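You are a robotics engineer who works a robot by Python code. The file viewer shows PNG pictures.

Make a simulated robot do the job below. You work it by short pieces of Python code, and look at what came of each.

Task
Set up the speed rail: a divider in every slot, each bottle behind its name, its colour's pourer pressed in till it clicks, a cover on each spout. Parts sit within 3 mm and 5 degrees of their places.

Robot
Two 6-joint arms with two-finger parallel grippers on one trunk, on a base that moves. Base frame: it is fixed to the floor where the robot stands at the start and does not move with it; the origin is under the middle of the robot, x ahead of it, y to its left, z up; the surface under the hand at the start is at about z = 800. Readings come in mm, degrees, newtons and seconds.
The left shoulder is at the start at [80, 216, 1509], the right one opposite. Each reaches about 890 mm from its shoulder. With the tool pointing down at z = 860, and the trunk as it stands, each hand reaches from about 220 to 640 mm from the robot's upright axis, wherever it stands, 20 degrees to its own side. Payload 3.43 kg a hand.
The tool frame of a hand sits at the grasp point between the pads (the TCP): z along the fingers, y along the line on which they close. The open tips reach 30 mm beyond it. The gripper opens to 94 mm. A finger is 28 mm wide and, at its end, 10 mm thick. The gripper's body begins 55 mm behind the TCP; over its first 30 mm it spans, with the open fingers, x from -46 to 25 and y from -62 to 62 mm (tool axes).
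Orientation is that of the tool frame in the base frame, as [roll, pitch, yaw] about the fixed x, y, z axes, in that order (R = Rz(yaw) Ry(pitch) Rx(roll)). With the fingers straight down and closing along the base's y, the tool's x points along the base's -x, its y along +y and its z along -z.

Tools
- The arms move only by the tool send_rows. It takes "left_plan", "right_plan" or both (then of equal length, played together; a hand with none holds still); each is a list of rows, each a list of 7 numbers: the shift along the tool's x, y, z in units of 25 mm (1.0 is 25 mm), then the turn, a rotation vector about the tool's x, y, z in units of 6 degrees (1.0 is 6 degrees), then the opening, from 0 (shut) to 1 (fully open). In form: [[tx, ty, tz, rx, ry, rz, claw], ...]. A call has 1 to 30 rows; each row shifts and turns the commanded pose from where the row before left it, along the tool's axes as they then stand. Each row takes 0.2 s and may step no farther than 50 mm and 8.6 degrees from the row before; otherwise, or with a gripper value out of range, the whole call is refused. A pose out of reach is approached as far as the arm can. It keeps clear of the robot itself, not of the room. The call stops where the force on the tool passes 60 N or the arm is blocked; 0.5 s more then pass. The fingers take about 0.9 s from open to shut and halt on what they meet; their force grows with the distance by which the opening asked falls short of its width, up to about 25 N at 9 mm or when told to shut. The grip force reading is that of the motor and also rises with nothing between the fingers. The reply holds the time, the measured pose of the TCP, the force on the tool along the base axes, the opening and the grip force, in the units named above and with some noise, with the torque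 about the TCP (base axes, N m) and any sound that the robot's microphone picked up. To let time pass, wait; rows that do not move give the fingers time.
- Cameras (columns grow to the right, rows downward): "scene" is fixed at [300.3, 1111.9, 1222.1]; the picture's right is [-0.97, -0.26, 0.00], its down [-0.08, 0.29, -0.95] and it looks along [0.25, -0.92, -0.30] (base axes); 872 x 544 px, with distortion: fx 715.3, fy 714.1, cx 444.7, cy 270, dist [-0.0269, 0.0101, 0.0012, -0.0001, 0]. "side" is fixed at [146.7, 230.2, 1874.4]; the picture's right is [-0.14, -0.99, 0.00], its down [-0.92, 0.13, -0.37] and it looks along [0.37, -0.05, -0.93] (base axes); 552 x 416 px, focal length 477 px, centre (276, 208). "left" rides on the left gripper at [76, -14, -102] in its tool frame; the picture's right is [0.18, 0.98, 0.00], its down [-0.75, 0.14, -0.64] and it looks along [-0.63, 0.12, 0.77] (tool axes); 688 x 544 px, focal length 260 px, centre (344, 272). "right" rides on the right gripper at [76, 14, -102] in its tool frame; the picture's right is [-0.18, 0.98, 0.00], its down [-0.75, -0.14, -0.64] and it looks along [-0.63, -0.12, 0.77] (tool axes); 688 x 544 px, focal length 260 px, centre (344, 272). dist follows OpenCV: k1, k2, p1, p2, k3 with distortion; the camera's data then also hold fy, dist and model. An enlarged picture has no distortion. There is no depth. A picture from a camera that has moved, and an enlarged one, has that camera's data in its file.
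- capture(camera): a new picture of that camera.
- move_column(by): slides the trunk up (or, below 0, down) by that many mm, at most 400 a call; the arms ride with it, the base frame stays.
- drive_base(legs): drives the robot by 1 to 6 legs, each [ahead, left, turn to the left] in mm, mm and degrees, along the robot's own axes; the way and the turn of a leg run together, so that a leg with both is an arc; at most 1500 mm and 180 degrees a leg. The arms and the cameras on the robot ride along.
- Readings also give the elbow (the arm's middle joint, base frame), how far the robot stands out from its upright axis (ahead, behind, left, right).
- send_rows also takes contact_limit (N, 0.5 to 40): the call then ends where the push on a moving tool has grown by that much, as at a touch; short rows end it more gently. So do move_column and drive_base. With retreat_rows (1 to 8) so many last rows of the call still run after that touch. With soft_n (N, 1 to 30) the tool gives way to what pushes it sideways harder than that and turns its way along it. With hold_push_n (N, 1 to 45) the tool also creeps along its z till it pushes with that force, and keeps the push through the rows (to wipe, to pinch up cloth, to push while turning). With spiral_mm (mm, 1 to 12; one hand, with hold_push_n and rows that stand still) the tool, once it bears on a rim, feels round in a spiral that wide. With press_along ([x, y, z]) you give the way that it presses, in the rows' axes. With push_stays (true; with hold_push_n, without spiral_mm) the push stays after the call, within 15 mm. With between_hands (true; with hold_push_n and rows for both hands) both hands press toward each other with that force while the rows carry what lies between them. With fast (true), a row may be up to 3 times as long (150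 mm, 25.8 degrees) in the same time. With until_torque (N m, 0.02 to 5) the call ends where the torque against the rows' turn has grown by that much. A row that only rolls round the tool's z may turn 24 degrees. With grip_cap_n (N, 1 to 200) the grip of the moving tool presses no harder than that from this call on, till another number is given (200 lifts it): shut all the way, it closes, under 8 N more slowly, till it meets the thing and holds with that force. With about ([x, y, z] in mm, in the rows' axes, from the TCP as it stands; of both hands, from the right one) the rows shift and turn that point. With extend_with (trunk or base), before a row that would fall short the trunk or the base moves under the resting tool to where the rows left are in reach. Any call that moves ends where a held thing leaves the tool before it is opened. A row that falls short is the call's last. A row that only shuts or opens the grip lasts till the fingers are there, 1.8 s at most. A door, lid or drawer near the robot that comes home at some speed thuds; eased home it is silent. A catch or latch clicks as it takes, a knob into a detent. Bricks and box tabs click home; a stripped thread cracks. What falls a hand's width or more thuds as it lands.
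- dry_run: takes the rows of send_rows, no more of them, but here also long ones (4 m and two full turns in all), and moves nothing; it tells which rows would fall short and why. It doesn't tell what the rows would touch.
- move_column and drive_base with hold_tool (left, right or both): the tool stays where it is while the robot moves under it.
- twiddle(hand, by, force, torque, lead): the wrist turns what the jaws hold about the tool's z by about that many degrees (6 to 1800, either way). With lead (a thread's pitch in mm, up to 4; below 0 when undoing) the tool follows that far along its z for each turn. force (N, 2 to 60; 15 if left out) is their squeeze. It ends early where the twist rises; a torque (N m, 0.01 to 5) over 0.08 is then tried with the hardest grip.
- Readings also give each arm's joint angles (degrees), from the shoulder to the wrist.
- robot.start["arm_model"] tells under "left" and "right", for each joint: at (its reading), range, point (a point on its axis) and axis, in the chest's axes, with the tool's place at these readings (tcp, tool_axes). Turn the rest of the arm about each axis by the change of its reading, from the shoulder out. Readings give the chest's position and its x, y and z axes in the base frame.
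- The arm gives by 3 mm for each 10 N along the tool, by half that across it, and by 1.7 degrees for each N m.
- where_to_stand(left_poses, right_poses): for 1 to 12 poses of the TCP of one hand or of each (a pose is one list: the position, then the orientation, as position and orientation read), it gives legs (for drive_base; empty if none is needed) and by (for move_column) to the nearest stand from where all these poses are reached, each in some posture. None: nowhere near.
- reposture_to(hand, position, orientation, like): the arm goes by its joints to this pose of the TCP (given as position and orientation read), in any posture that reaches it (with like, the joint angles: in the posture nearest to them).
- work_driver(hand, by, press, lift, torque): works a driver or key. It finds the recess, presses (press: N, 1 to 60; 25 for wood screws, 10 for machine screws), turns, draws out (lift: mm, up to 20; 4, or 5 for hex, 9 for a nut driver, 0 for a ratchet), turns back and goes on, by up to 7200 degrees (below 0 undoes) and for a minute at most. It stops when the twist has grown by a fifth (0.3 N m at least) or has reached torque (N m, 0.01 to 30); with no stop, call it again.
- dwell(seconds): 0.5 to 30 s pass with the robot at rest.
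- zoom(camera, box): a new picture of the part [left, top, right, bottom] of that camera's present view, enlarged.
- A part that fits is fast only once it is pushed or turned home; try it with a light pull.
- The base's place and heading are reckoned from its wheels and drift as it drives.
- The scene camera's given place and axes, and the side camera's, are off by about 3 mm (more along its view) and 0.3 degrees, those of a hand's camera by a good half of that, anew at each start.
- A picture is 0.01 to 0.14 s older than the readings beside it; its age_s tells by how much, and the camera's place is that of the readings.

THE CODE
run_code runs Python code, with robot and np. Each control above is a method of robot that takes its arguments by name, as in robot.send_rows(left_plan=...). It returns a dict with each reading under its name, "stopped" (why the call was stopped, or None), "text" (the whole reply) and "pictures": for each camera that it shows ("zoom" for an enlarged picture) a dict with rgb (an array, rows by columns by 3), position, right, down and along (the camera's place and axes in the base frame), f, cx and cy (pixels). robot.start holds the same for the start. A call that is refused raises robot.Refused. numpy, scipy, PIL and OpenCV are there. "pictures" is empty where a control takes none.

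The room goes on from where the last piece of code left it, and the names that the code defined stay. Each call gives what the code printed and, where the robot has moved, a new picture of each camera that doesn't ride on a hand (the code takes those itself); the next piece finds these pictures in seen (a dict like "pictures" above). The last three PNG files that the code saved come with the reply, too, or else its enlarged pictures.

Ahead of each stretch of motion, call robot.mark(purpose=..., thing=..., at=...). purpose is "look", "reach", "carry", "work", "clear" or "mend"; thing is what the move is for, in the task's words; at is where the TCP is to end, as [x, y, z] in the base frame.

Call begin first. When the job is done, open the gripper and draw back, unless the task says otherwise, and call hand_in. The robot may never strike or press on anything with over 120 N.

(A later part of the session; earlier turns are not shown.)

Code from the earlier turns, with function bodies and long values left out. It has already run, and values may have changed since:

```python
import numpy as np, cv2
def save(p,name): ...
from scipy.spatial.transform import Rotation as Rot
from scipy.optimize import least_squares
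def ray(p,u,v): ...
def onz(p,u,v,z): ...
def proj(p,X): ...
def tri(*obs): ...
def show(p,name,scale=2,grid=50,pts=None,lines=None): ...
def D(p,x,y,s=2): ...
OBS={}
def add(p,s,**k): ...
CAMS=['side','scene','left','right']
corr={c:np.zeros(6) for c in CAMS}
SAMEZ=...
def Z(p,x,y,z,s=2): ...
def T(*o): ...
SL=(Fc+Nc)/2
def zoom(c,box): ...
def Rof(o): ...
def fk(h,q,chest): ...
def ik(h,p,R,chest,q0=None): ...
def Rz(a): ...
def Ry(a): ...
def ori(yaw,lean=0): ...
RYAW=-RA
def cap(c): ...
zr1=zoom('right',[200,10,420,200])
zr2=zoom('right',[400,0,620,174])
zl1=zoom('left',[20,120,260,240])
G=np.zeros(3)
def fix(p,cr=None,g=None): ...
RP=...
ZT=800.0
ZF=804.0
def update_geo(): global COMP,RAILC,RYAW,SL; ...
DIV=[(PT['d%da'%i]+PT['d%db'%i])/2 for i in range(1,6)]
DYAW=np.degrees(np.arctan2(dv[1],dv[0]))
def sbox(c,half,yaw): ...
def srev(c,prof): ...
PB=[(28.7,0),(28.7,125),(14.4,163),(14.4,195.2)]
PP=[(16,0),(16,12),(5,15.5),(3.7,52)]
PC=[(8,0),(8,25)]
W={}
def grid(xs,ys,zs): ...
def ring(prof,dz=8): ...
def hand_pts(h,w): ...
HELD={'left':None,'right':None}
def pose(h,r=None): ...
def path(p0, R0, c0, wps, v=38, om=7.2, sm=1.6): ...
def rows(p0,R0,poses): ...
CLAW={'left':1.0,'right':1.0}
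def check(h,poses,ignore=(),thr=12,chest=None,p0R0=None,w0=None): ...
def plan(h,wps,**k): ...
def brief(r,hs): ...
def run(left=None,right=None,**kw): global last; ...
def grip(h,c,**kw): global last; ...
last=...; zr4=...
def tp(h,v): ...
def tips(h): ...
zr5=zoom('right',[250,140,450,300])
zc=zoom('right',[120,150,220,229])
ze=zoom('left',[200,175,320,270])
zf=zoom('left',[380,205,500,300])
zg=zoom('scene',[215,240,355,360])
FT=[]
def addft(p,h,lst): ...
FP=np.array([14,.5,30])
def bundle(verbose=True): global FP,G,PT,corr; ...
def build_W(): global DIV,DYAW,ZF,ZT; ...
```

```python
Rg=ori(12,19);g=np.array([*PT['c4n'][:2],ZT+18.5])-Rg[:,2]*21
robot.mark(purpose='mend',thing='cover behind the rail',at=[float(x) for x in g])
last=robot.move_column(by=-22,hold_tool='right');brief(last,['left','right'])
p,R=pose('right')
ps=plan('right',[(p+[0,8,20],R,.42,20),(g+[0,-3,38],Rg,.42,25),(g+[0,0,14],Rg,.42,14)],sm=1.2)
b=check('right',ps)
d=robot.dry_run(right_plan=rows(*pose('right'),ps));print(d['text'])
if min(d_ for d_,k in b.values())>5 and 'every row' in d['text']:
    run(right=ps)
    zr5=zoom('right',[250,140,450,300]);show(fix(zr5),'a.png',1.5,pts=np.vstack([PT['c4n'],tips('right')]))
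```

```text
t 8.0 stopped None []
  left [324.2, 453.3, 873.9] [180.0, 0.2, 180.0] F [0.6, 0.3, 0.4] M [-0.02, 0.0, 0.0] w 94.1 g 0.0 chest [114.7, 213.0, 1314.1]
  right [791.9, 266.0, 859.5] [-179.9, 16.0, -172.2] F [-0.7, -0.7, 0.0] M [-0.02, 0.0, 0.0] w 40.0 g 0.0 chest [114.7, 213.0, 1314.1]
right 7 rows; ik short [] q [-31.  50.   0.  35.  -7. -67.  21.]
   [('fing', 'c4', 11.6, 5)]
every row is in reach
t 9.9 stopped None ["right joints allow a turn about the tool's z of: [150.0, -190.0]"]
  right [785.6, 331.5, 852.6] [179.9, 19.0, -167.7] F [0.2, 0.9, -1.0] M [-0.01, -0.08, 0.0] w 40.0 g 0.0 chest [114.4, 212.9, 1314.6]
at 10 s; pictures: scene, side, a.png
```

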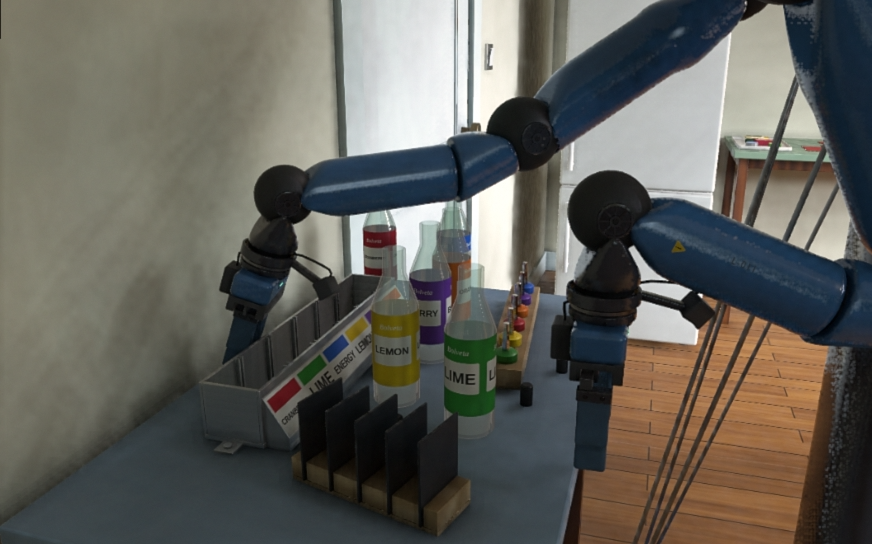

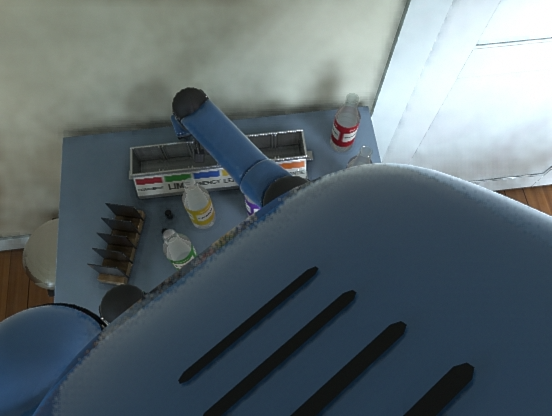

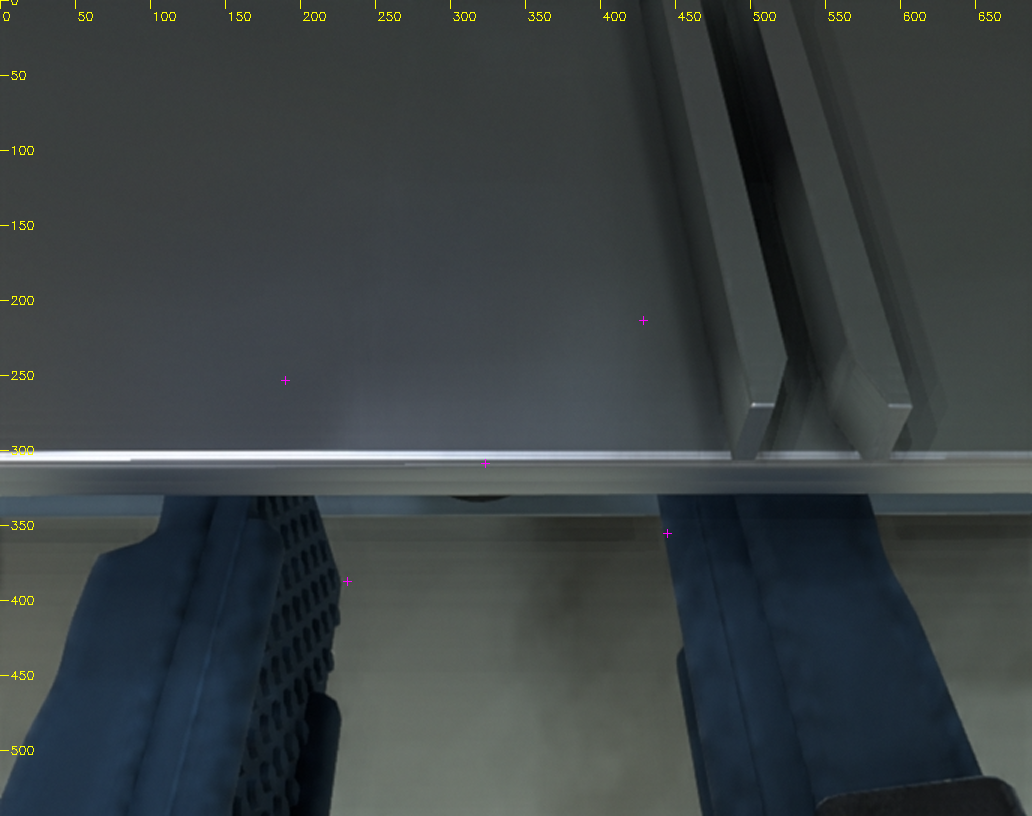

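```python
robot.mark(purpose='reach',thing='cover behind the rail',at=[float(x) for x in g])
run(right=plan('right',[(g,Rg,.42,8)],sm=1))
grip('right',0.0)
C4REL=pose('right')[1].T@(np.array([*PT['c4n'][:2],ZT])-pose('right')[0]);C4R=pose('right')[1];print(C4REL)
```

```text
t 10.8 stopped None ["right joints allow a turn about the tool's z of: [150.0, -190.0]"]
  right [786.3, 333.0, 840.5] [179.9, 18.9, -168.2] F [-0.2, 0.9, 0.2] M [0.02, 0.02, 0.0] w 40.0 g 0.1 chest [114.5, 213.0, 1314.6]
t 11.6 stopped None ['left_mean force: [0.02, 0.09, -0.18]', 'right_mean force: [-0.11, 0.1, -0.01]', "right joints allow a turn about the tool's z of: [150.0, -190.0]"]
  right [786.5, 333.0, 840.2] [179.9, 19.1, -168.3] F [0.6, 0.0, -0.6] M [0.0, -0.03, -0.02] w 14.9 g 25.3 chest [114.5, 212.9, 1314.6]
[ 6.9 -0.8 38.1]
at 12 s; pictures: scene, side
```

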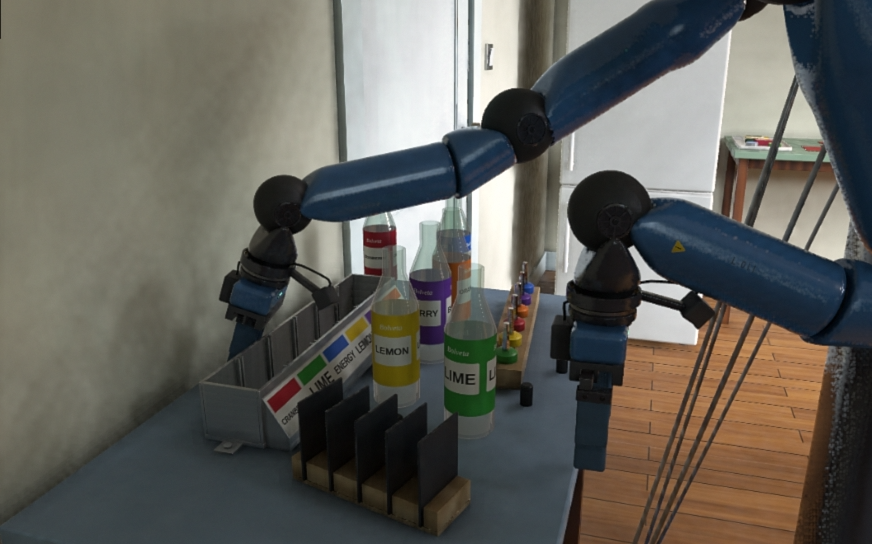

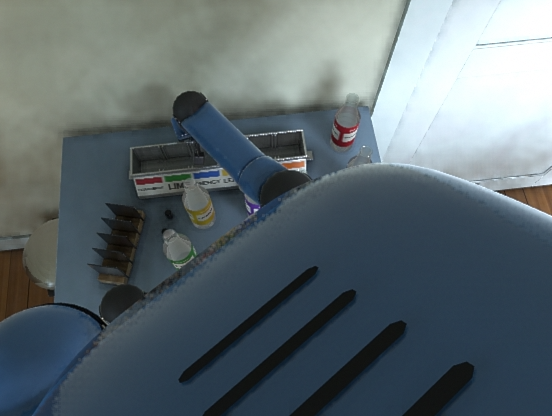

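```python
del W['c4']
robot.mark(purpose='carry',thing='cover from behind the rail',at=[786,333,974])
last=robot.move_column(by=134);brief(last,['left','right'])
HELD['right']=(ring(PC)@C4R)+C4REL
zr6=zoom('right',[270,160,410,271]);show(fix(zr6),'a.png',1.5,pts=tp('right',[C4REL,C4REL+C4R.T@[0,0,25]]))
zs=zoom('scene',[190,170,330,290]);show(fix(zs),'b.png',1.5,pts=tp('right',[C4REL,C4REL+C4R.T@[0,0,25]]))
Rd=ori(DYAW);g=DIV[0]+[0,0,5]
psL=plan('left',[([420,520,1000],ori(30),.28),(g+[-10,3,75],Rd,.28),(g+[0,0,32],Rd,.28,22)])
psR=plan('right',[([775,290,1070],ori(12,19),0),([620,-60,1085],ori(-10,19),0,45),([500,-280,1070],ori(-35,19),0,45)],sm=2)
check('left',psL,thr=30);check('right',psR,thr=30)
```

```text
t 13.8 stopped None []
  left [323.6, 453.7, 1007.0] [180.0, 0.1, 180.0] F [0.0, -0.9, 0.1] M [0.0, -0.01, 0.02] w 94.1 g 0.0 chest [113.8, 212.5, 1448.0]
  right [785.6, 332.3, 974.5] [179.9, 19.1, -168.3] F [-0.8, -0.2, -0.1] M [-0.02, -0.03, 0.03] w 14.9 g 25.6 chest [113.8, 212.5, 1448.0]
left 14 rows; ik short [(2, 2.8), (3, 6.0), (4, 7.9), (5, 7.7), (6, 6.4), (7, 4.1)] q [  12.    8.    0.   96.    0. -104.   63.]
   [('fing', 'd2', 12.3, 13), ('fing', 'd1', 13.5, 13)]
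right 19 rows; ik short [] q [  43.    6.    0.  123.    3. -110.   -7.]
   []
at 14 s; pictures: scene, side, a.png, b.png
```

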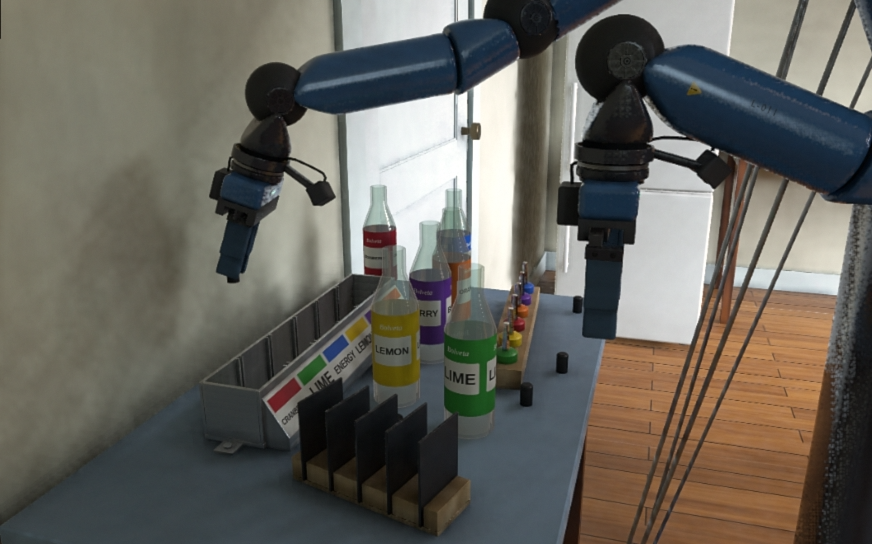

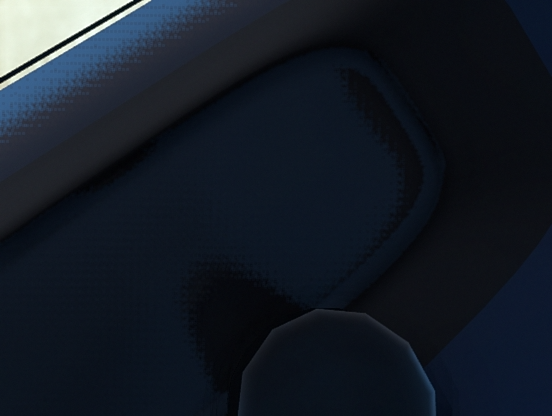

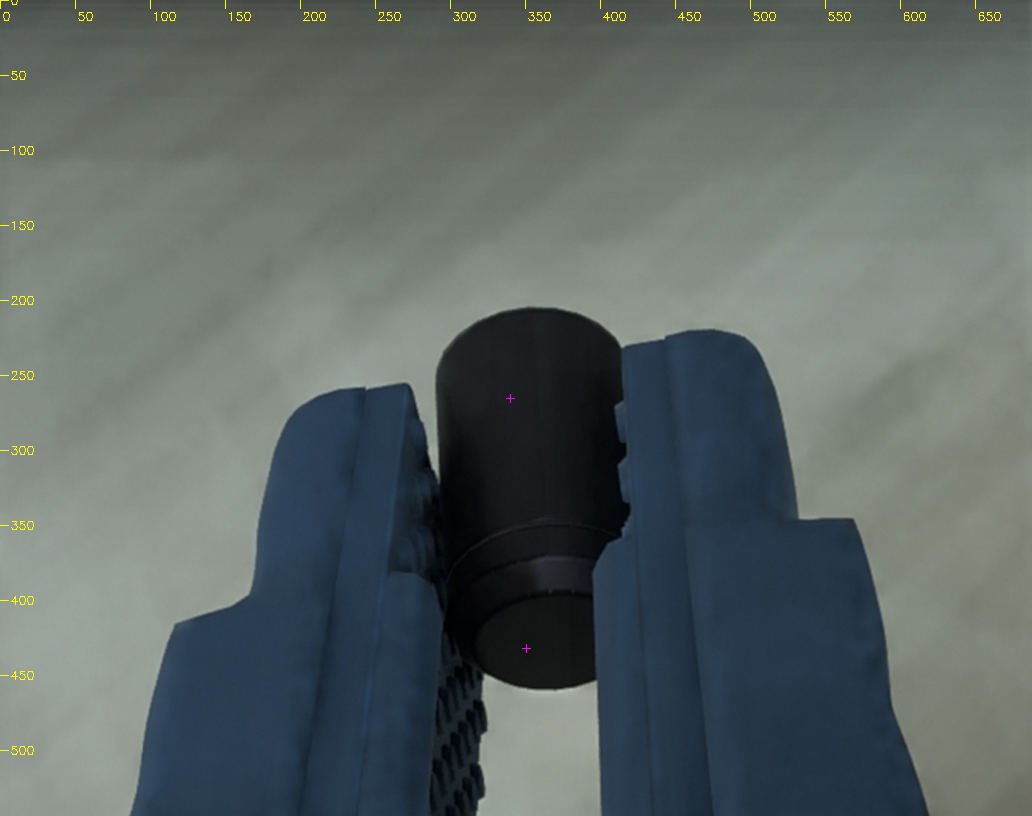

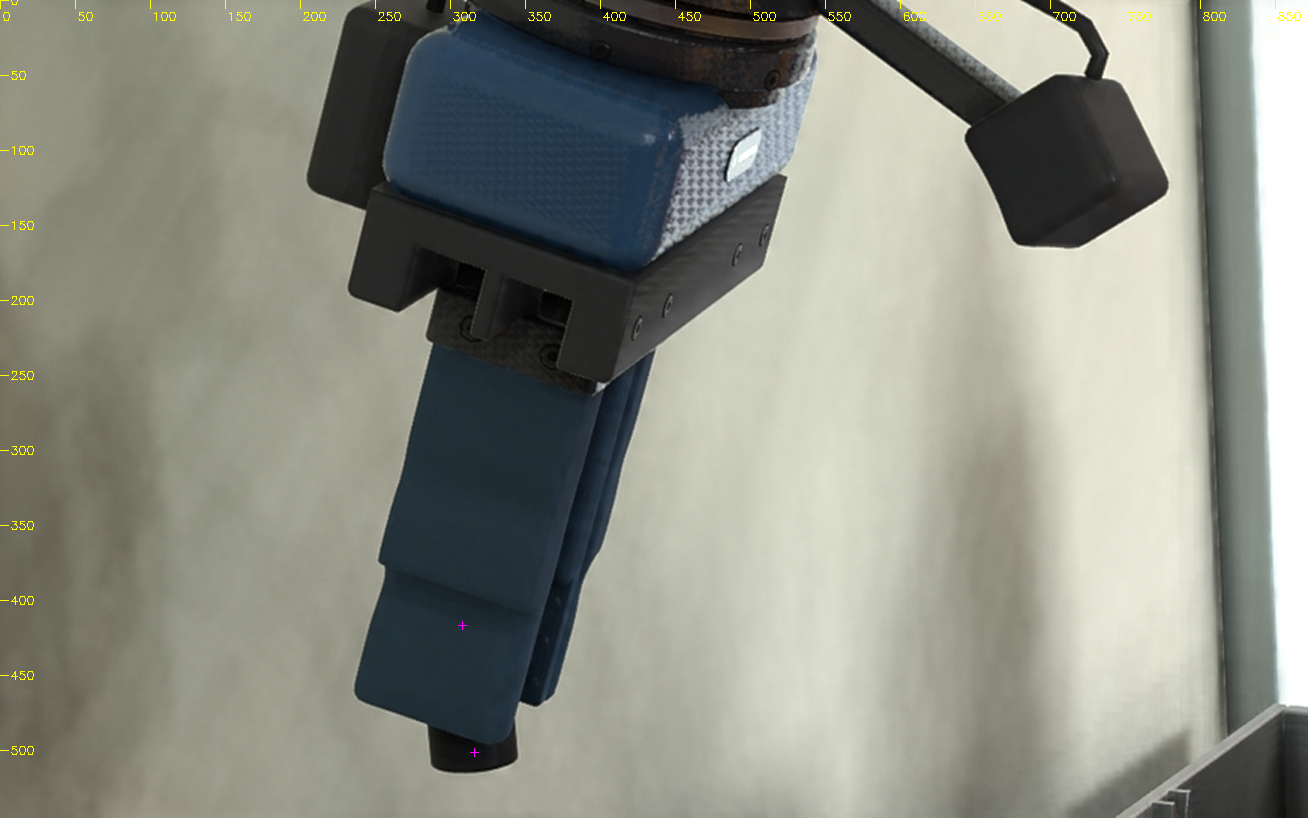

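```python
psL=plan('left',[([420,520,975],ori(28),.28),(g+[-10,3,65],Rd,.28),(g+[0,0,34],Rd,.28,20)])
check('left',psL,thr=30)
d=robot.dry_run(left_plan=rows(*pose('left'),psL));print(d['text'])
d2=robot.dry_run(right_plan=rows(*pose('right'),psR));print(d2['text'])
if 'every row' in d['text'] and 'every row' in d2['text']:
    robot.mark(purpose='reach',thing='first divider',at=[float(x) for x in g])
    run(left=psL,right=psR)
    zl=zoom('left',[230,90,450,264]);show(fix(zl),'a.png',1.5,pts=np.vstack([[PT[n] for n in PT if n[0] in 'dc'],tips('left')]))
    pl=cap('left');show(fix(pl),'b.png',1.5,pts=[PT[n] for n in PT])
```

```text
left 14 rows; ik short [] q [  12.    8.    0.   96.    0. -104.   63.]
   [('fing', 'd2', 13.6, 13), ('fing', 'd1', 14.7, 13)]
every row is in reach
every row is in reach
t 18.7 stopped None ["left joints allow a turn about the tool's z of: [230.0, -110.0]", "right joints allow a turn about the tool's z of: [180.0, -160.0]"]
  left [590.1, 507.0, 934.5] [179.9, 0.0, -105.5] F [-0.1, -0.2, -0.4] M [0.01, 0.01, 0.01] w 25.7 g 0.1 chest [113.6, 212.2, 1448.0]
  right [499.7, -279.2, 1073.5] [-179.9, 19.1, 145.0] F [0.5, 1.4, -0.5] M [0.0, -0.03, -0.01] w 14.9 g 25.2 chest [113.6, 212.2, 1448.0]
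at 19 s; pictures: scene, side, a.png, b.png
```

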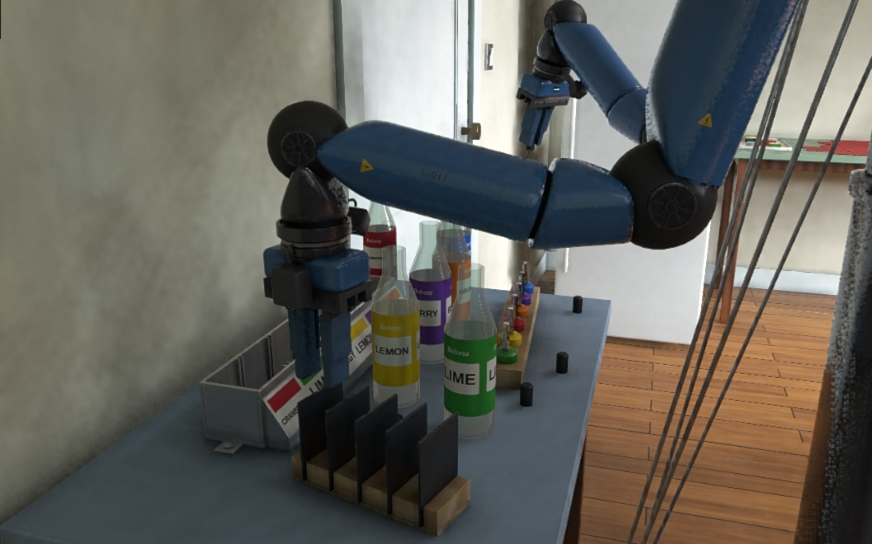

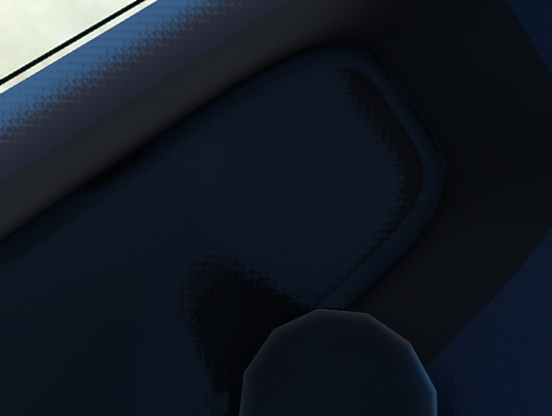

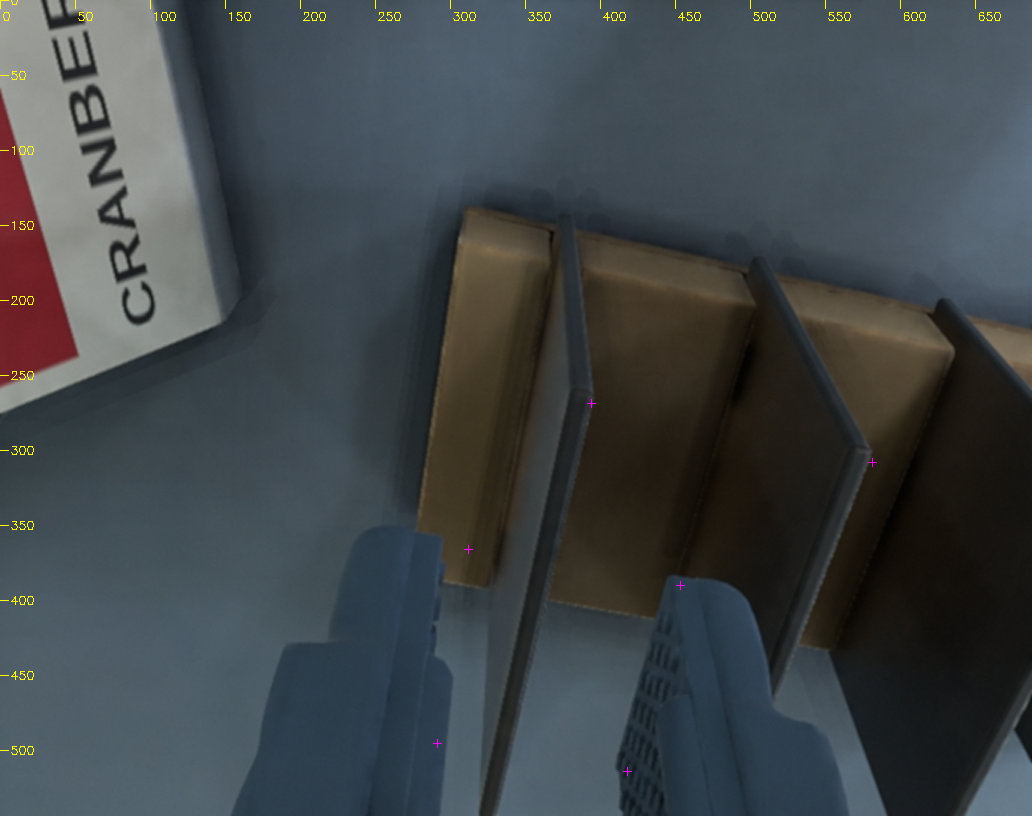

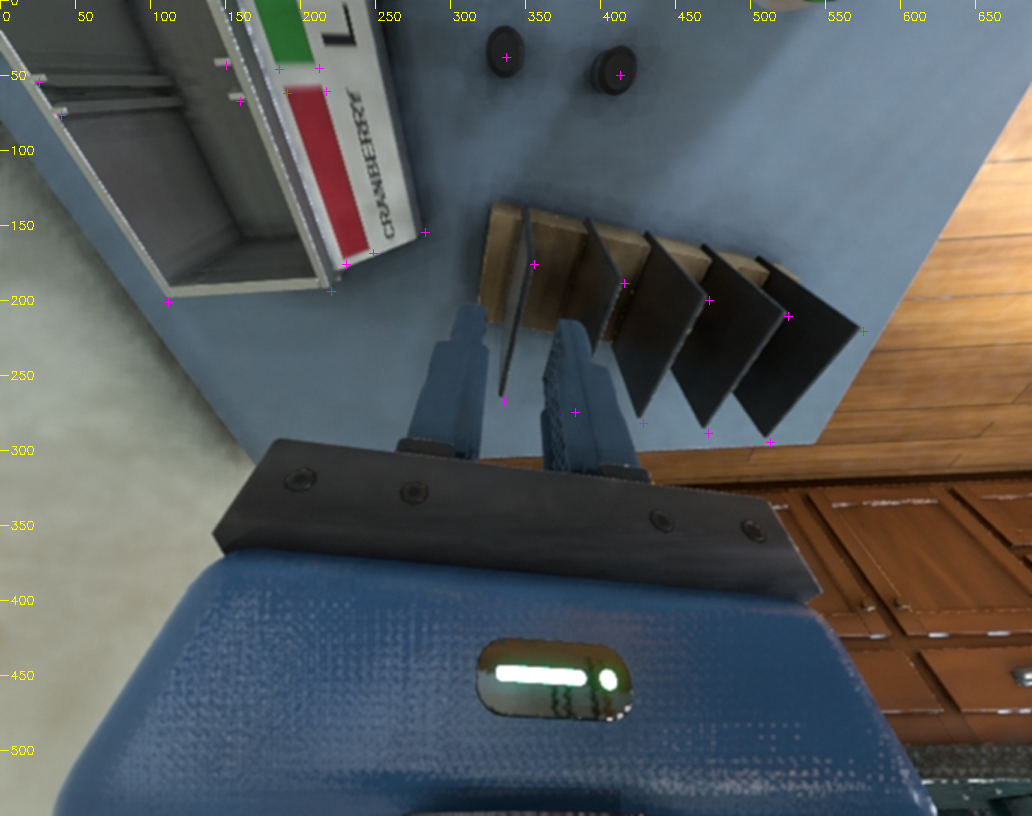

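```python
def camR(p):
    U,_,Vt=np.linalg.svd(np.stack([p['right'],p['down'],p['along']],1));return U@Vt
MOUNT={}
for h in('left','right'):
    p=robot.start['pictures'][h];tp_,tR=pose(h,robot.start)
    MOUNT[h]=(tR.T@(p['position']-tp_),tR.T@camR(p));print(h,MOUNT[h][0],np.round(MOUNT[h][1].T*1000))
def toolpose(p):
    t,Rm=MOUNT[p['cam']];R=camR(p)@Rm.T
    return p['position']-R@t,R
for p in (zl,pl,cap('left')):
    a,R=toolpose(p);print(a,Rot.from_matrix(R).as_euler('xyz',degrees=True),p['age_s'])
print(g,last['left_position'],last['pictures'].keys())
for p in (ze,zr5,zr4,zl1,zr1,zc,zr6):
    a,R=toolpose(p);print(a,Rot.from_matrix(R).as_euler('xyz',degrees=True),p['age_s'])
r=robot.capture(camera='left');print({k:v for k,v in r.items() if k!='pictures'})
```

```text
left [  75.5  -14.8 -101.4] [[ 183.  983.    2.]
 [-755.  142. -640.]
 [-630.  115.  768.]]
right [  76.1   15.2 -103.6] [[-186.  983.   -0.]
 [-754. -143. -641.]
 [-630. -119.  768.]]
[591.4 504.5 933.5] [ 179.7    0.1 -105.5] 0.031
[591.4 504.5 933.5] [ 179.7    0.1 -105.5] 0.031
[591.4 504.5 933.5] [ 179.7    0.1 -105.5] 0.031
[592.  509.7 898.8] [590.1, 507.0, 934.5] dict_keys([])
[323.1 453.  896.4] [ 179.8    0.  -179.9] 0.052
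[785.9 330.9 853.3] [ 180.    19.  -167.6] 0.024
[707.5 218.1 936.5] [-179.9    0.1 -179.9] 0.054
[ 321.5  448.5 1070.8] [ 179.7    0.2 -179.9] 0.052
[ 705.8  214.4 1108.3] [ 179.8    0.1 -180. ] 0.028
[792.1 265.  858.9] [-179.9   16.  -172.1] 0.028
[787.4 332.6 973.3] [ 180.    19.  -168.2] 0.048
{'stopped': None, 'text': 'taken', 'taken': ''}
at 19 s; pictures: none, as the robot has not moved
```

```python
zm=zoom('left',[10,20,260,218]);zn=zoom('left',[320,130,590,300])
show(fix(zm),'a.png',1.5);show(fix(zn),'b.png',1.5)
```

```text
at 19 s; pictures: a.png, b.png
```

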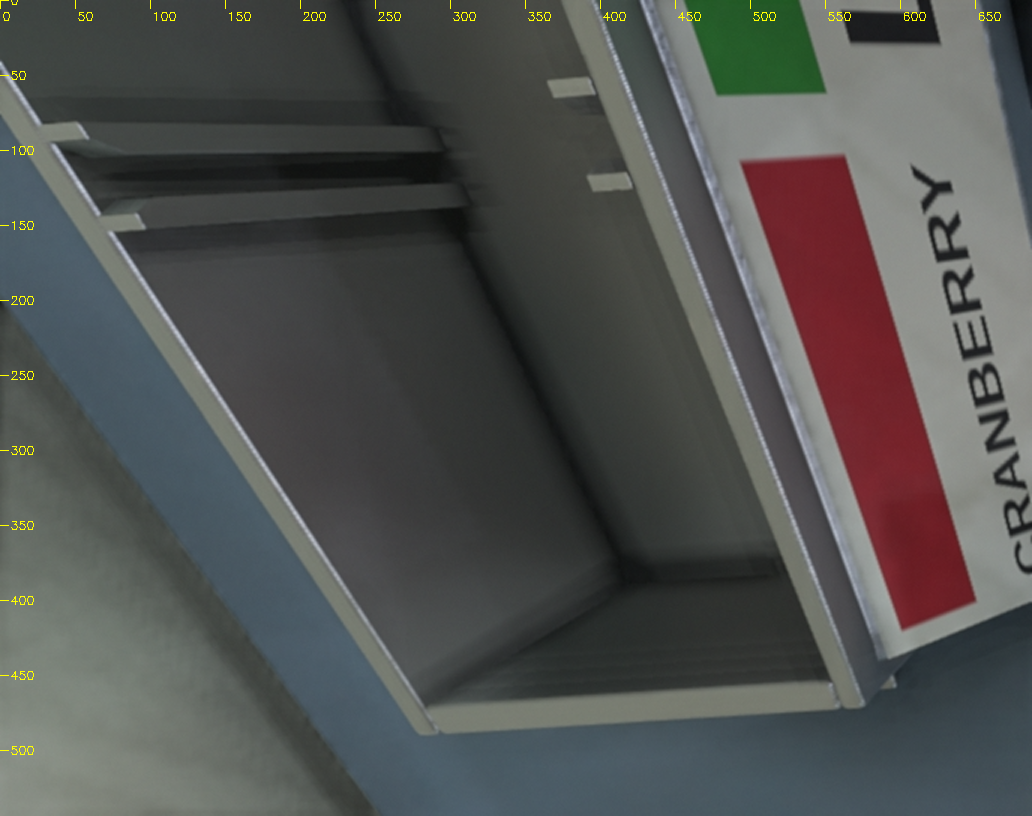

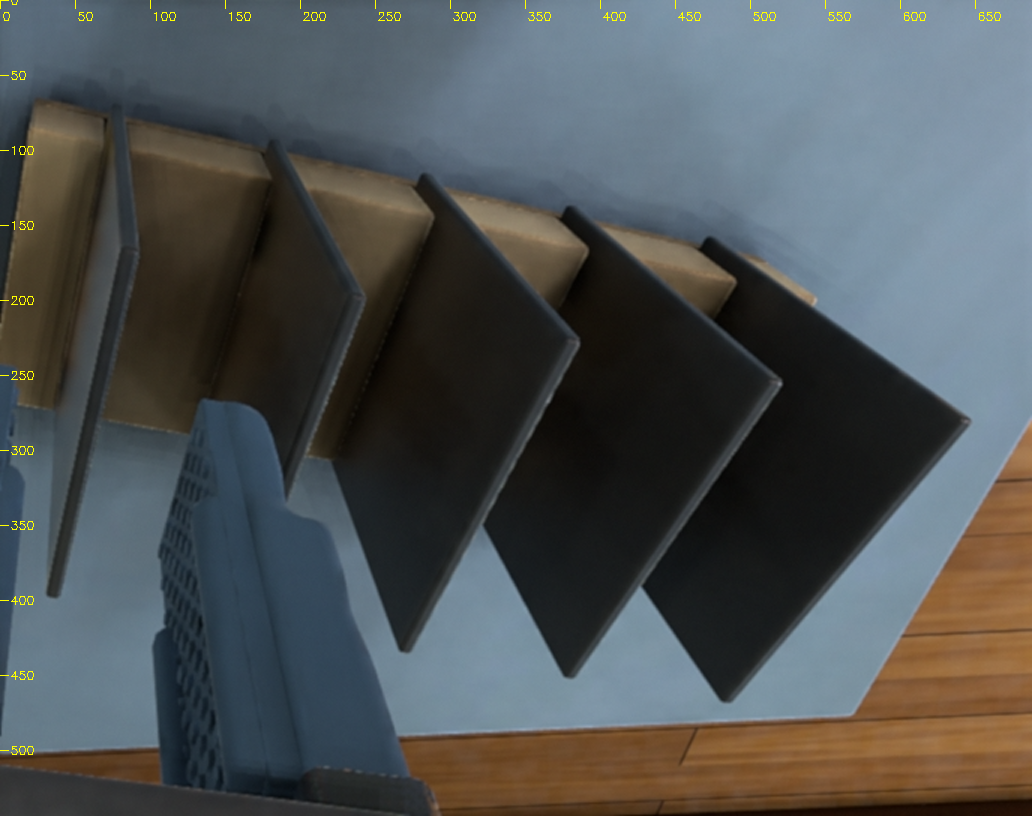

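```python
add(zm,1.5,F1=(63,131),F0=(123,222),N1=(572,87),N0=(610,182),gTL=(717,96),gBL=(827,93),rTR=(740,161),rBR=(845,154),rTL=(901,630),rBL=(977,601),railFL=(420,735),railNL=(864,708))
add(zn,1.5,d1b=(130,251),d2b=(358,295),d3b=(573,343),d4b=(776,383),d5b=(966,421),d1a=(53,597),d3a=(406,652),d4a=(571,677),d5a=(727,701))
addft(zl,'left',[(443,536,1,-1),(667,575,1,1),(616,768,-1,1)])
def mk(r,d,a):
    U,_,Vt=np.linalg.svd(np.array([r,d,a]).T);return U@Vt
MOUNT={'left':(np.array([76.,-14,-102]),mk([.1845,.9828,0],[-.7548,.1417,-.6405],[-.6295,.1182,.768])),'right':(np.array([76.,14,-102]),mk([-.1845,.9828,0],[-.7548,-.1417,-.6405],[-.6295,-.1182,.768]))}
def key(p): return (p['cam'],)+tuple(np.round(p['position'],1))
NU={}
def rv(d): return Rot.from_rotvec(np.radians(d)).as_matrix()
def campose(p,cr,g,nu):
    Rm=camR(p);pos=np.array(p['position'],float)
    if p['cam'] in MOUNT and nu is not None:
        t,_=toolpose(p);dR=rv(nu[3:]);pos=t+nu[:3]+dR@(pos-t);Rm=dR@Rm
    c=cr[p['cam']];pos=pos+Rm@c[:3];R2=Rm@rv(c[3:])
    if p['cam'] in('side','scene') or p.get('old'):
        Rg=Rz(g[2]);c0=np.array([600,280,0.]);pos=Rg@(pos-c0)+c0+[g[0],g[1],0];R2=Rg@R2
    return pos,R2
def fix(p):
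    if p.get('fixed'): return p
    q=dict(p);q['position'],R2=campose(p,corr,G,NU.get(key(p)));q['right'],q['down'],q['along']=R2.T;q['fixed']=True
    return q
def truetool(p):
    t,R=toolpose(p);nu=NU.get(key(p),np.zeros(6));return t+nu[:3],rv(nu[3:])@R
def incam(p,cr=None):
    # the picture's camera in the tool frame
    t,Rm=MOUNT[p['cam']];c=(cr or corr)[p['cam']];q=dict(p);q['position']=t+Rm@c[:3];q['right'],q['down'],q['along']=(Rm@rv(c[3:])).T;q['fixed']=True;return q
RP=[(RP[0][0],toolpose(zl1)[0]*.5+.5*np.array([321.6,448.8,1069.1])+toolpose(zl1)[1]@[0,57,30],False),RP[1]]
def bundle(verbose=False):
    global corr,PT,G,FP
    names=[n for n in OBS if len(OBS[n])>=2];ni={n:i for i,n in enumerate(names)}
    X0=np.array([PT[n] if n in PT else tri(*[(fix(p),u,v) for p,u,v in OBS[n]])[0] for n in names])
    ob=[(n,p,u,v) for n in names for p,u,v in OBS[n]]
    reps={}
    for n,p,u,v in ob: reps.setdefault(key(p),p)
    ks=list(reps);hk=[k for k in ks if k[0] in MOUNT]
    io=np.array([ni[o[0]] for o in ob]);ik_=np.array([ks.index(key(o[1])) for o in ob])
    xy=np.array([[(u-p['cx'])/p['f'],(v-p['cy'])/p['f']] for n,p,u,v in ob]);m=30+6*len(hk)
    def err(pos,R,X,p,u,v):
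        d=(X-pos)@R;return d[:2]-d[2]*np.array([u-p['cx'],v-p['cy']])/p['f']
    cache={}
    def res(x,detail=False):
        cr={c:x[6*i:6*i+6] for i,c in enumerate(CAMS)};g=x[24:27];f3=x[27:30];nu=dict(zip(hk,x[30:m].reshape(-1,6)));X=x[m:].reshape(-1,3)
        kk=x[:m].tobytes()
        if kk not in cache:
            cp=[campose(reps[k],cr,g,nu.get(k)) for k in ks];r=[];ex=[]
            for (p,u,v),Xk,old in RP:
                e=err(*campose(p,cr,np.zeros(3) if old else g,None),Xk,p,u,v);r+=list(e/.6);ex.append(np.round(e,1))
            for (p,u,v),_,w,sx,sy in FT:
                q=incam(p,cr);e=err(q['position'],np.stack([q['right'],q['down'],q['along']],1),np.array([sx*f3[0],sy*(w/2+f3[1]),f3[2]]),p,u,v);r+=list(e/.15);ex.append(np.round(e,1))
            r+=list((f3-[14,.5,30])/[.5,1,.4])
            for c in CAMS: r+=list(cr[c]/(np.array([2,2,4,.2,.2,.2]) if c in('side','scene') else np.array([1.1,1.1,2,.15,.15,.15])))
            for k in hk: r+=list(nu[k]/[.7,.7,.7,.12,.12,.12])
            if len(cache)>200: cache.clear()
            cache[kk]=(np.array([c[0] for c in cp]),np.array([c[1] for c in cp]),np.array(r),ex)
        Pp,Rr_,r0,ex=cache[kk]
        d=np.einsum('ni,nij->nj',X[io]-Pp[ik_],Rr_[ik_]);e=d[:,:2]-d[:,2:]*xy
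        sg=.12+d[:,2:]*.00022
        rz=[(lambda zz:(zz-zz.mean())/.2)(np.array([X[ni[n],2] for n in gg if n in ni])) for gg in SAMEZ]
        if detail: return dict(zip(names,X)),e,ex,nu
        return np.concatenate([(e/sg).ravel(),r0]+rz)
    x0=np.r_[np.concatenate([corr[c] for c in CAMS]),G,FP,np.concatenate([NU.get(k,np.zeros(6)) for k in hk]),X0.ravel()]
    s=least_squares(res,x0,loss='soft_l1',f_scale=2,max_nfev=30)
    corr={c:s.x[6*i:6*i+6] for i,c in enumerate(CAMS)};G=s.x[24:27];FP=s.x[27:30]
    PT,e,ex,nu=res(s.x,True);NU.update(nu)
    f2=lambda a:[round(float(b),2) for b in a]
    for c in CAMS: print(c,f2(corr[c]))
    print('G',f2(G),'FP',f2(FP),[f2(a) for a in ex])
    for k in hk: print(k[0],f2(k[1:]),f2(nu[k]))
    print('rms',np.sqrt((e**2).sum(1).mean()),[(o[0],o[1]['cam'],round(float(np.hypot(*a)),1)) for o,a in zip(ob,e) if np.hypot(*a)>.6])
bundle();update_geo();build_W();print(SL,RYAW,ZT,np.array(DIV),PT['Blime'],PT['sg'],PT['sb']);print(truetool(zl)[0],Rot.from_matrix(truetool(zl)[1]).as_euler('xyz',degrees=True))
print([np.linalg.norm(PT['d%da'%i]-PT['d%db'%i]) for i in range(1,6)])
```

```text
side [1.06, 0.21, 5.84, -0.0, 0.01, 0.08]
scene [-0.87, -0.61, 3.02, 0.08, -0.23, -0.06]
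left [-0.25, -0.63, -2.54, -0.18, -0.05, -0.03]
right [0.06, -1.24, -0.26, -0.05, 0.02, -0.24]
G [-0.99, -4.86, -0.12] FP [13.68, 0.62, 29.99] [[-0.1, -0.1], [0.5, 0.5], [-0.0, -0.1], [0.1, 0.0], [0.0, 0.2], [-0.1, 0.1], [-0.2, 0.0], [0.0, 0.0], [-0.1, 0.1], [0.2, 0.0], [0.1, 0.0], [-0.0, -1.3]]
right [518.9, 21.1, 1211.6] [-0.84, 0.06, -0.14, -0.01, -0.1, 0.11]
right [629.5, 229.2, 1211.8] [0.14, -0.42, 0.41, -0.04, 0.04, 0.04]
right [631.1, 233.3, 1039.9] [0.5, -0.23, -0.33, -0.04, 0.07, -0.0]
left [585.9, 427.4, 1034.7] [-0.61, 1.16, 1.24, 0.17, -0.05, 0.05]
left [135.0, 225.1, 1169.3] [-0.15, 0.35, 0.86, 0.07, -0.01, 0.01]
left [245.7, 433.0, 1171.9] [0.02, 0.3, -1.43, 0.01, -0.01, -0.0]
right [689.2, 266.2, 937.4] [0.01, -0.67, -1.02, 0.01, -0.03, -0.02]
rms 0.2196682444789542 [('d5b', 'scene', 0.8)]
[[710.3 418.  869.6]
 [708.7 350.  869.6]
 [707.  282.1 869.6]
 [705.3 214.2 869.6]
 [703.7 146.2 869.6]] -1.4053537312884943 800.747807103958 [[593.4 509.6 892.2]
 [559.7 519.5 892.2]
 [526.1 529.5 892.2]
 [492.5 539.2 892.3]
 [459.  548.9 892.2]] [467.7 385.7 995.3] [451.8 248.5 879.1] [471.7 -30.3 879.1]
[592.1 505.8 934.2] [ 179.9    0.3 -105.6]
[np.float64(65.36288396289828), np.float64(65.58836280412964), np.float64(65.32319840750976), np.float64(65.40573964127199), np.float64(65.4784926651912)]
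at 19 s; pictures: none, as the robot has not moved
```

```python
from scipy.ndimage import map_coordinates,gaussian_filter
Rr=Rz(RYAW)
def torail(X): return (np.array(X)-RAILC)@Rr
def fromrail(X): return np.array(X,float)@Rr.T+RAILC
PITCH=np.linalg.norm(SL[1]-SL[0])
cs={}
for i,c in enumerate('rgbypo'):
    for k in('TL','TR','BL','BR'):
        if c+k in PT: cs.setdefault(k,[]).append(torail(PT[c+k])-[0,(2.5-i)*PITCH,0])
print({k:(np.mean(v,0),np.std(v,0).round(2)) for k,v in cs.items()},torail(PT['railFL']),torail(PT['railNL']),torail(PT['railFR']),torail(PT['F0']),torail(PT['N1']))
cs={k:np.mean(v,0) for k,v in cs.items()}
SEG=[]
for i in range(6):
    q=[fromrail(cs[k]+[0,(2.5-i)*PITCH,0]) for k in('TL','TR','BR','BL')]
    for a in range(4): SEG.append((q[a],q[(a+1)%4],'sat',np.mean(q,0)))
def satimg(rgb):
    f=rgb.astype(float);return gaussian_filter(f.max(2)-f.min(2),.8)
def edge_obs(p,q,segs,rng_mm):
    im=satimg(p['rgb']);h,w=im.shape;out=[]
    for a,b,kind,cen in segs:
        L=np.linalg.norm(b-a)
        for t in np.linspace(.2,.8,6 if L>30 else 4):
            X=a+(b-a)*t;zc=(X-q['position'])@q['along']
            if zc<30: continue
            u0,u1,uc=proj(q,[X,X+(b-a)*.01,cen]);tn=(u1-u0)/np.linalg.norm(u1-u0);n=np.array([-tn[1],tn[0]])
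            if n@(uc-u0)<0:n=-n
            r=rng_mm*q['f']/zc+2;s=np.arange(-r,r,.25);U=u0+s[:,None]*n
            if U.min()<1 or U[:,0].max()>w-2 or U[:,1].max()>h-2: continue
            pr=np.mean([map_coordinates(im,[U[:,1]+k*tn[1],U[:,0]+k*tn[0]],order=1) for k in(-1.5,0,1.5)],0)
            gr=np.gradient(pr);j=gr.argmax()
            if j<6 or j>len(s)-7: continue
            lo,hi=pr[max(j-12,0)],pr[min(j+12,len(s)-1)]
            if hi-lo<25 or lo>45: continue
            ww=np.clip(gr[max(j-8,0):j+9],0,None)**2;sj=(ww*s[max(j-8,0):j+9]).sum()/ww.sum()
            out.append((X,u0+sj*n,n))
    return out
def locate(pics,picks=(),quiet=False):
    k=key(pics[0]);nu=np.zeros(6)
    def cam(p,nu):
        q=dict(p);q['position'],R2=campose(p,corr,G,nu);q['right'],q['down'],q['along']=R2.T;return q
    for rng in(3.2,1.5,1.0):
        E=[(p,edge_obs(p,cam(p,nu),SEG,rng)) for p in pics]
        E=[(p,np.array([o[0] for o in e]),np.array([o[1] for o in e]),np.array([o[2] for o in e])) for p,e in E if e]
        def f(nu,det=False):
            r=[np.zeros(0)]
            for p,X,U,Nn in E:
                q=cam(p,nu);r.append(((proj(q,X)-U)*Nn).sum(1)*((X-q['position'])@q['along'])/q['f']/.4)
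            for (p,u,v),X in picks:
                q=cam(p,nu);r.append((proj(q,X)[0]-[u,v])*((X-q['position'])@q['along'])/q['f']/.2)
            r=np.concatenate(r)
            return r if det else np.r_[r,nu/[1,1,1,.12,.12,.12]]
        nu=least_squares(f,nu,loss='soft_l1',f_scale=1.5).x
    NU[k]=nu;r=f(nu,True);t,R=truetool(pics[0])
    if not quiet: print('locate n',len(r),'med res',round(float(np.median(np.abs(r))*.4),2) if len(r) else None,'nu',[round(float(a),2) for a in nu],'tool',t,Rot.from_matrix(R).as_euler('xyz',degrees=True))
    return t,R
keep=NU[key(zm)].copy();print(keep);locate([zm]);NU[key(zm)]=keep
keep=NU[key(zr1)].copy();print(keep);locate([zr1,zr2]);NU[key(zr1)]=keep
CUR={'left':truetool(zl),'right':pose('right')}
def pose(h,r=None):
    if r is None: return CUR[h]
    return np.array(r[h+'_position'],float),Rof(r[h+'_orientation'])
def blend(a,b,w,wr):
    return a[0]+(b[0]-a[0])*w,a[1]@Rot.from_rotvec(Rot.from_matrix(a[1].T@b[1]).as_rotvec()*wr).as_matrix()
def run(left=None,right=None,**kw):
    global last
    tg={h:ps for h,ps in(('left',left),('right',right)) if ps}
    pl={h:rows(*pose(h),ps) for h,ps in tg.items()}
    n=max(len(v) for v in pl.values())
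    for h in pl: pl[h]+=[[0,0,0,0,0,0,pl[h][-1][6]]]*(n-len(pl[h]))
    for s in range(0,n,30):
        last=robot.send_rows(**{h+'_plan':v[s:s+30] for h,v in pl.items()},**kw)
        if last['stopped']: break
    for h in pl:
        CLAW[h]=pl[h][-1][6];m=pose(h,last);t=tg[h][-1][:2];far=np.linalg.norm(t[0]-CUR[h][0])>70
        print('  off target',h,m[0]-t[0])
        CUR[h]=m if(last['stopped'] or np.linalg.norm(m[0]-t[0])>4 or 'hold_push_n' in kw) else blend(t,m,.7 if far else .2,.5 if far else .2)
    brief(last,pl);return last
def brief(r,hs):
    print('t',r['t'],'stopped',r['stopped'],[l for l in r['text'].split('\n') if (':' not in l or l.split(':')[0] not in robot.start) and 'joints allow' not in l])
    for h in hs: print(' ',h,r[h+'_position'],r[h+'_orientation'],'F',r[h+'_ft_force'],'M',r[h+'_wrist_torque'],'w',r[h+'_width'],'g',r[h+'_gripper_force'],'chest z',r['chest position'][2])
def mark(pu,th,at): robot.mark(purpose=pu,thing=th,at=[round(float(x),1) for x in at])
```

```text
{'TL': (array([-41.4,  30.5, -14.4]), array([0.1, 0.1, 0. ])), 'TR': (array([-41.4, -30.8, -14.3]), array([0.1, 0. , 0.1])), 'BL': (array([-50.4,  30.6, -27.3]), array([0. , 0.1, 0.1])), 'BR': (array([-50.4, -30.8, -27.3]), array([0.1, 0.1, 0.3]))} [ 37.7 207.5  -0.1] [-37.4 207.4  -0.1] [  37.5 -207.9   -0. ] [ 31.4 140.2  -0.1] [-31.4 131.5   0. ]
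[-0.6  1.2  1.2  0.2 -0.   0. ]
locate n 24 med res 0.02 nu [-0.76, 1.45, 1.46, 0.01, -0.0, 0.02] tool [591.9 506.1 934.4] [ 179.9    0.2 -105.6]
[ 0.1 -0.4  0.4 -0.   0.   0. ]
locate n 127 med res 0.08 nu [0.33, -0.51, 0.56, -0.01, 0.08, 0.04] tool [ 706.1  215.  1110.5] [ 179.8    0.1 -180. ]
at 19 s; pictures: none, as the robot has not moved
```

```python
dv=np.mean([PT['d%da'%i]-PT['d%db'%i] for i in range(1,6)],0);DYAW=np.degrees(np.arctan2(dv[1],dv[0]));Rd=ori(DYAW)
g=DIV[0]+[0,0,5];print(DYAW,g)
mark('reach','first divider',g)
run(left=plan('left',[(g+[0,0,20],Rd,.28,16),(g,Rd,.28,14)],sm=1.2))
z_a=zoom('left',[10,0,260,198]);z_b=zoom('left',[260,90,420,270])
CUR['left']=locate([z_a]);print('err',CUR['left'][0]-g)
show(fix(z_b),'a.png',1.5,pts=np.vstack([[PT[n] for n in PT if n[0] in 'dc'],tips('left')]))
```

```text
74.13388364408704 [593.4 509.6 897.2]
  off target left [ 0.   1.7 -0.4]
t 19.8 stopped None []
  left [593.4, 511.3, 896.8] [-179.9, -0.4, -106.2] F [0.3, -1.1, 0.0] M [0.01, -0.02, 0.0] w 25.7 g 0.0 chest z 1448.0
locate n 24 med res 0.05 nu [-0.22, -0.3, 0.45, -0.01, -0.01, -0.0] tool [593.8 510.7 897.8] [-179.8   -0.3 -106.1]
err [0.5 1.  0.5]
at 20 s; pictures: scene, side, a.png
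```

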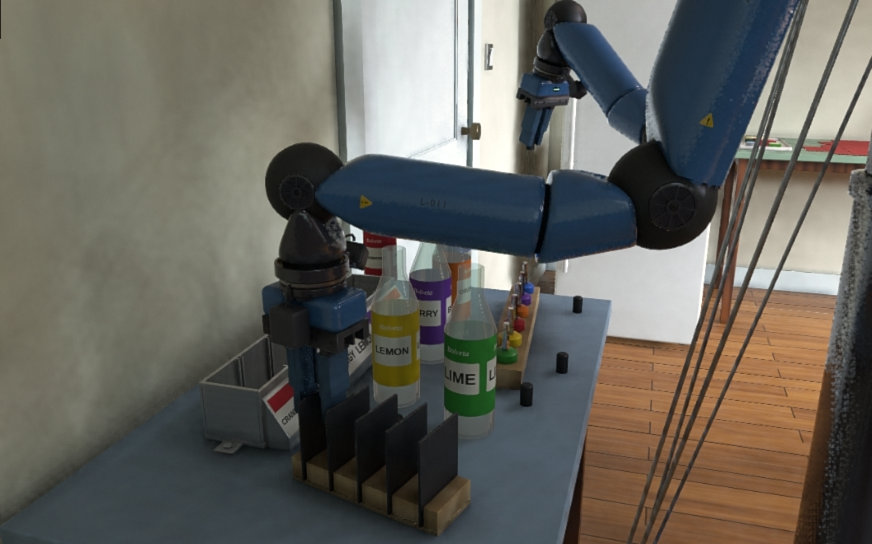

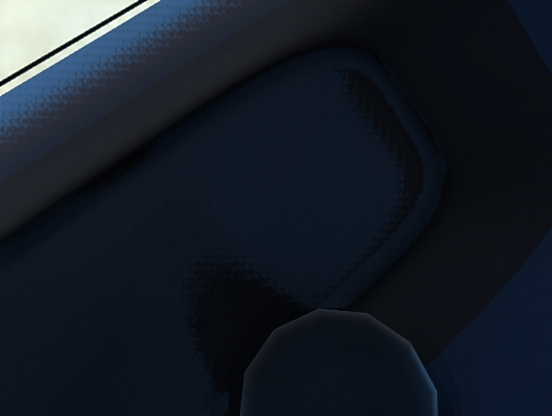

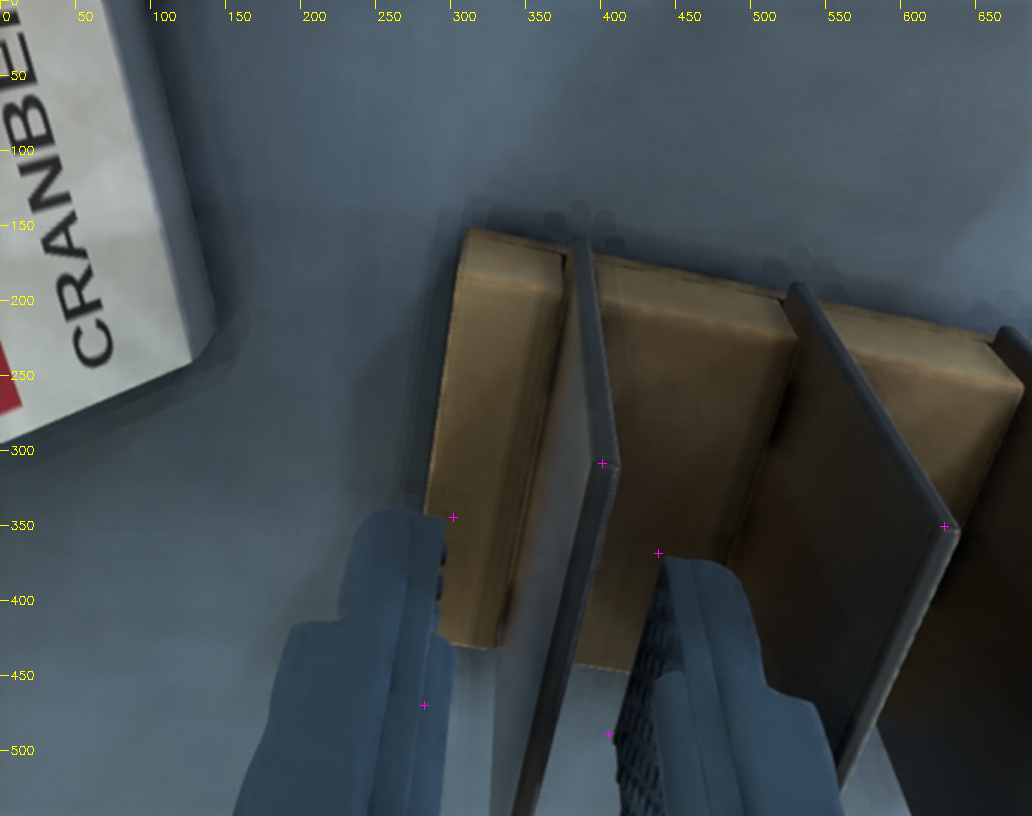

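```python
def inhand_div(top):
    p,R=pose('left');t=R.T@(top-p);up=R.T@np.array([0,0,1.])
    th=np.arctan2(-up[0],-up[2]);Ro=Rot.from_rotvec([0,th,0]).as_matrix()   # divider frame in the tool frame (z down)
    return np.array([t[0],0,t[2]]),Ro
def div_tool(slot,ztop):
    t,Ro=DH;R=ori(RYAW)@Ro.T
    return np.array([slot[0],slot[1],ztop])-R@t,R
def hold_div():
    t,Ro=DH;HELD['left']=t+grid(np.linspace(-33,33,7),[0],np.linspace(0,88,9))@Ro.T
DH=inhand_div(DIV[0]);print(DH[0],np.degrees(Rot.from_matrix(DH[1]).as_rotvec()))
grip('left',0.0);del W['d1'];hold_div()
ZH=RAILC[2]+88+6
def carry_div(k):
    p,R=pose('left');e,Re=div_tool(SL[k],ZH);zc=e[2]+14
    wp=[(p+[0,0,46],R,0,22),([655,478,zc],ori(42),0)]
    if k>0: wp+=[([700,max(e[1]+25,min(e[1]+110,390)),zc],Re if k>1 else ori(8),0)]
    wp+=[(e+[0,0,10],Re,0),(e,Re,0,10)]
    return plan('left',wp,sm=1.5)
ps=carry_div(4);b=check('left',ps,thr=20)
d=robot.dry_run(left_plan=rows(*pose('left'),ps));print(d['text'])
```

```text
[1.1 0.  5.5] [ 0.  -0.3  0. ]
t 20.6 stopped None ['left_mean force: [-0.08, 0.23, 0.42]', 'right_mean force: [0.3, 0.11, 0.14]']
  left [593.3, 511.9, 899.0] [-179.9, -0.4, -106.2] F [0.5, 0.4, 1.1] M [-0.03, 0.01, -0.01] w 2.1 g 24.9 chest z 1448.0
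left 18 rows; ik short [] q [-29.  41.   0.  51.   0. -92.  27.]
   [('held', 'drack', -11.0, 0), ('held', 'table', 6.0, 0), ('held', 'railN', 6.0, 17), ('held', 'railF', 6.0, 17), ('fing', 'd2', 15.5, 0), ('held', 'label', 17.3, 17), ('held', 'railL', 18.0, 7)]
every row is in reach
at 21 s; pictures: scene, side
```

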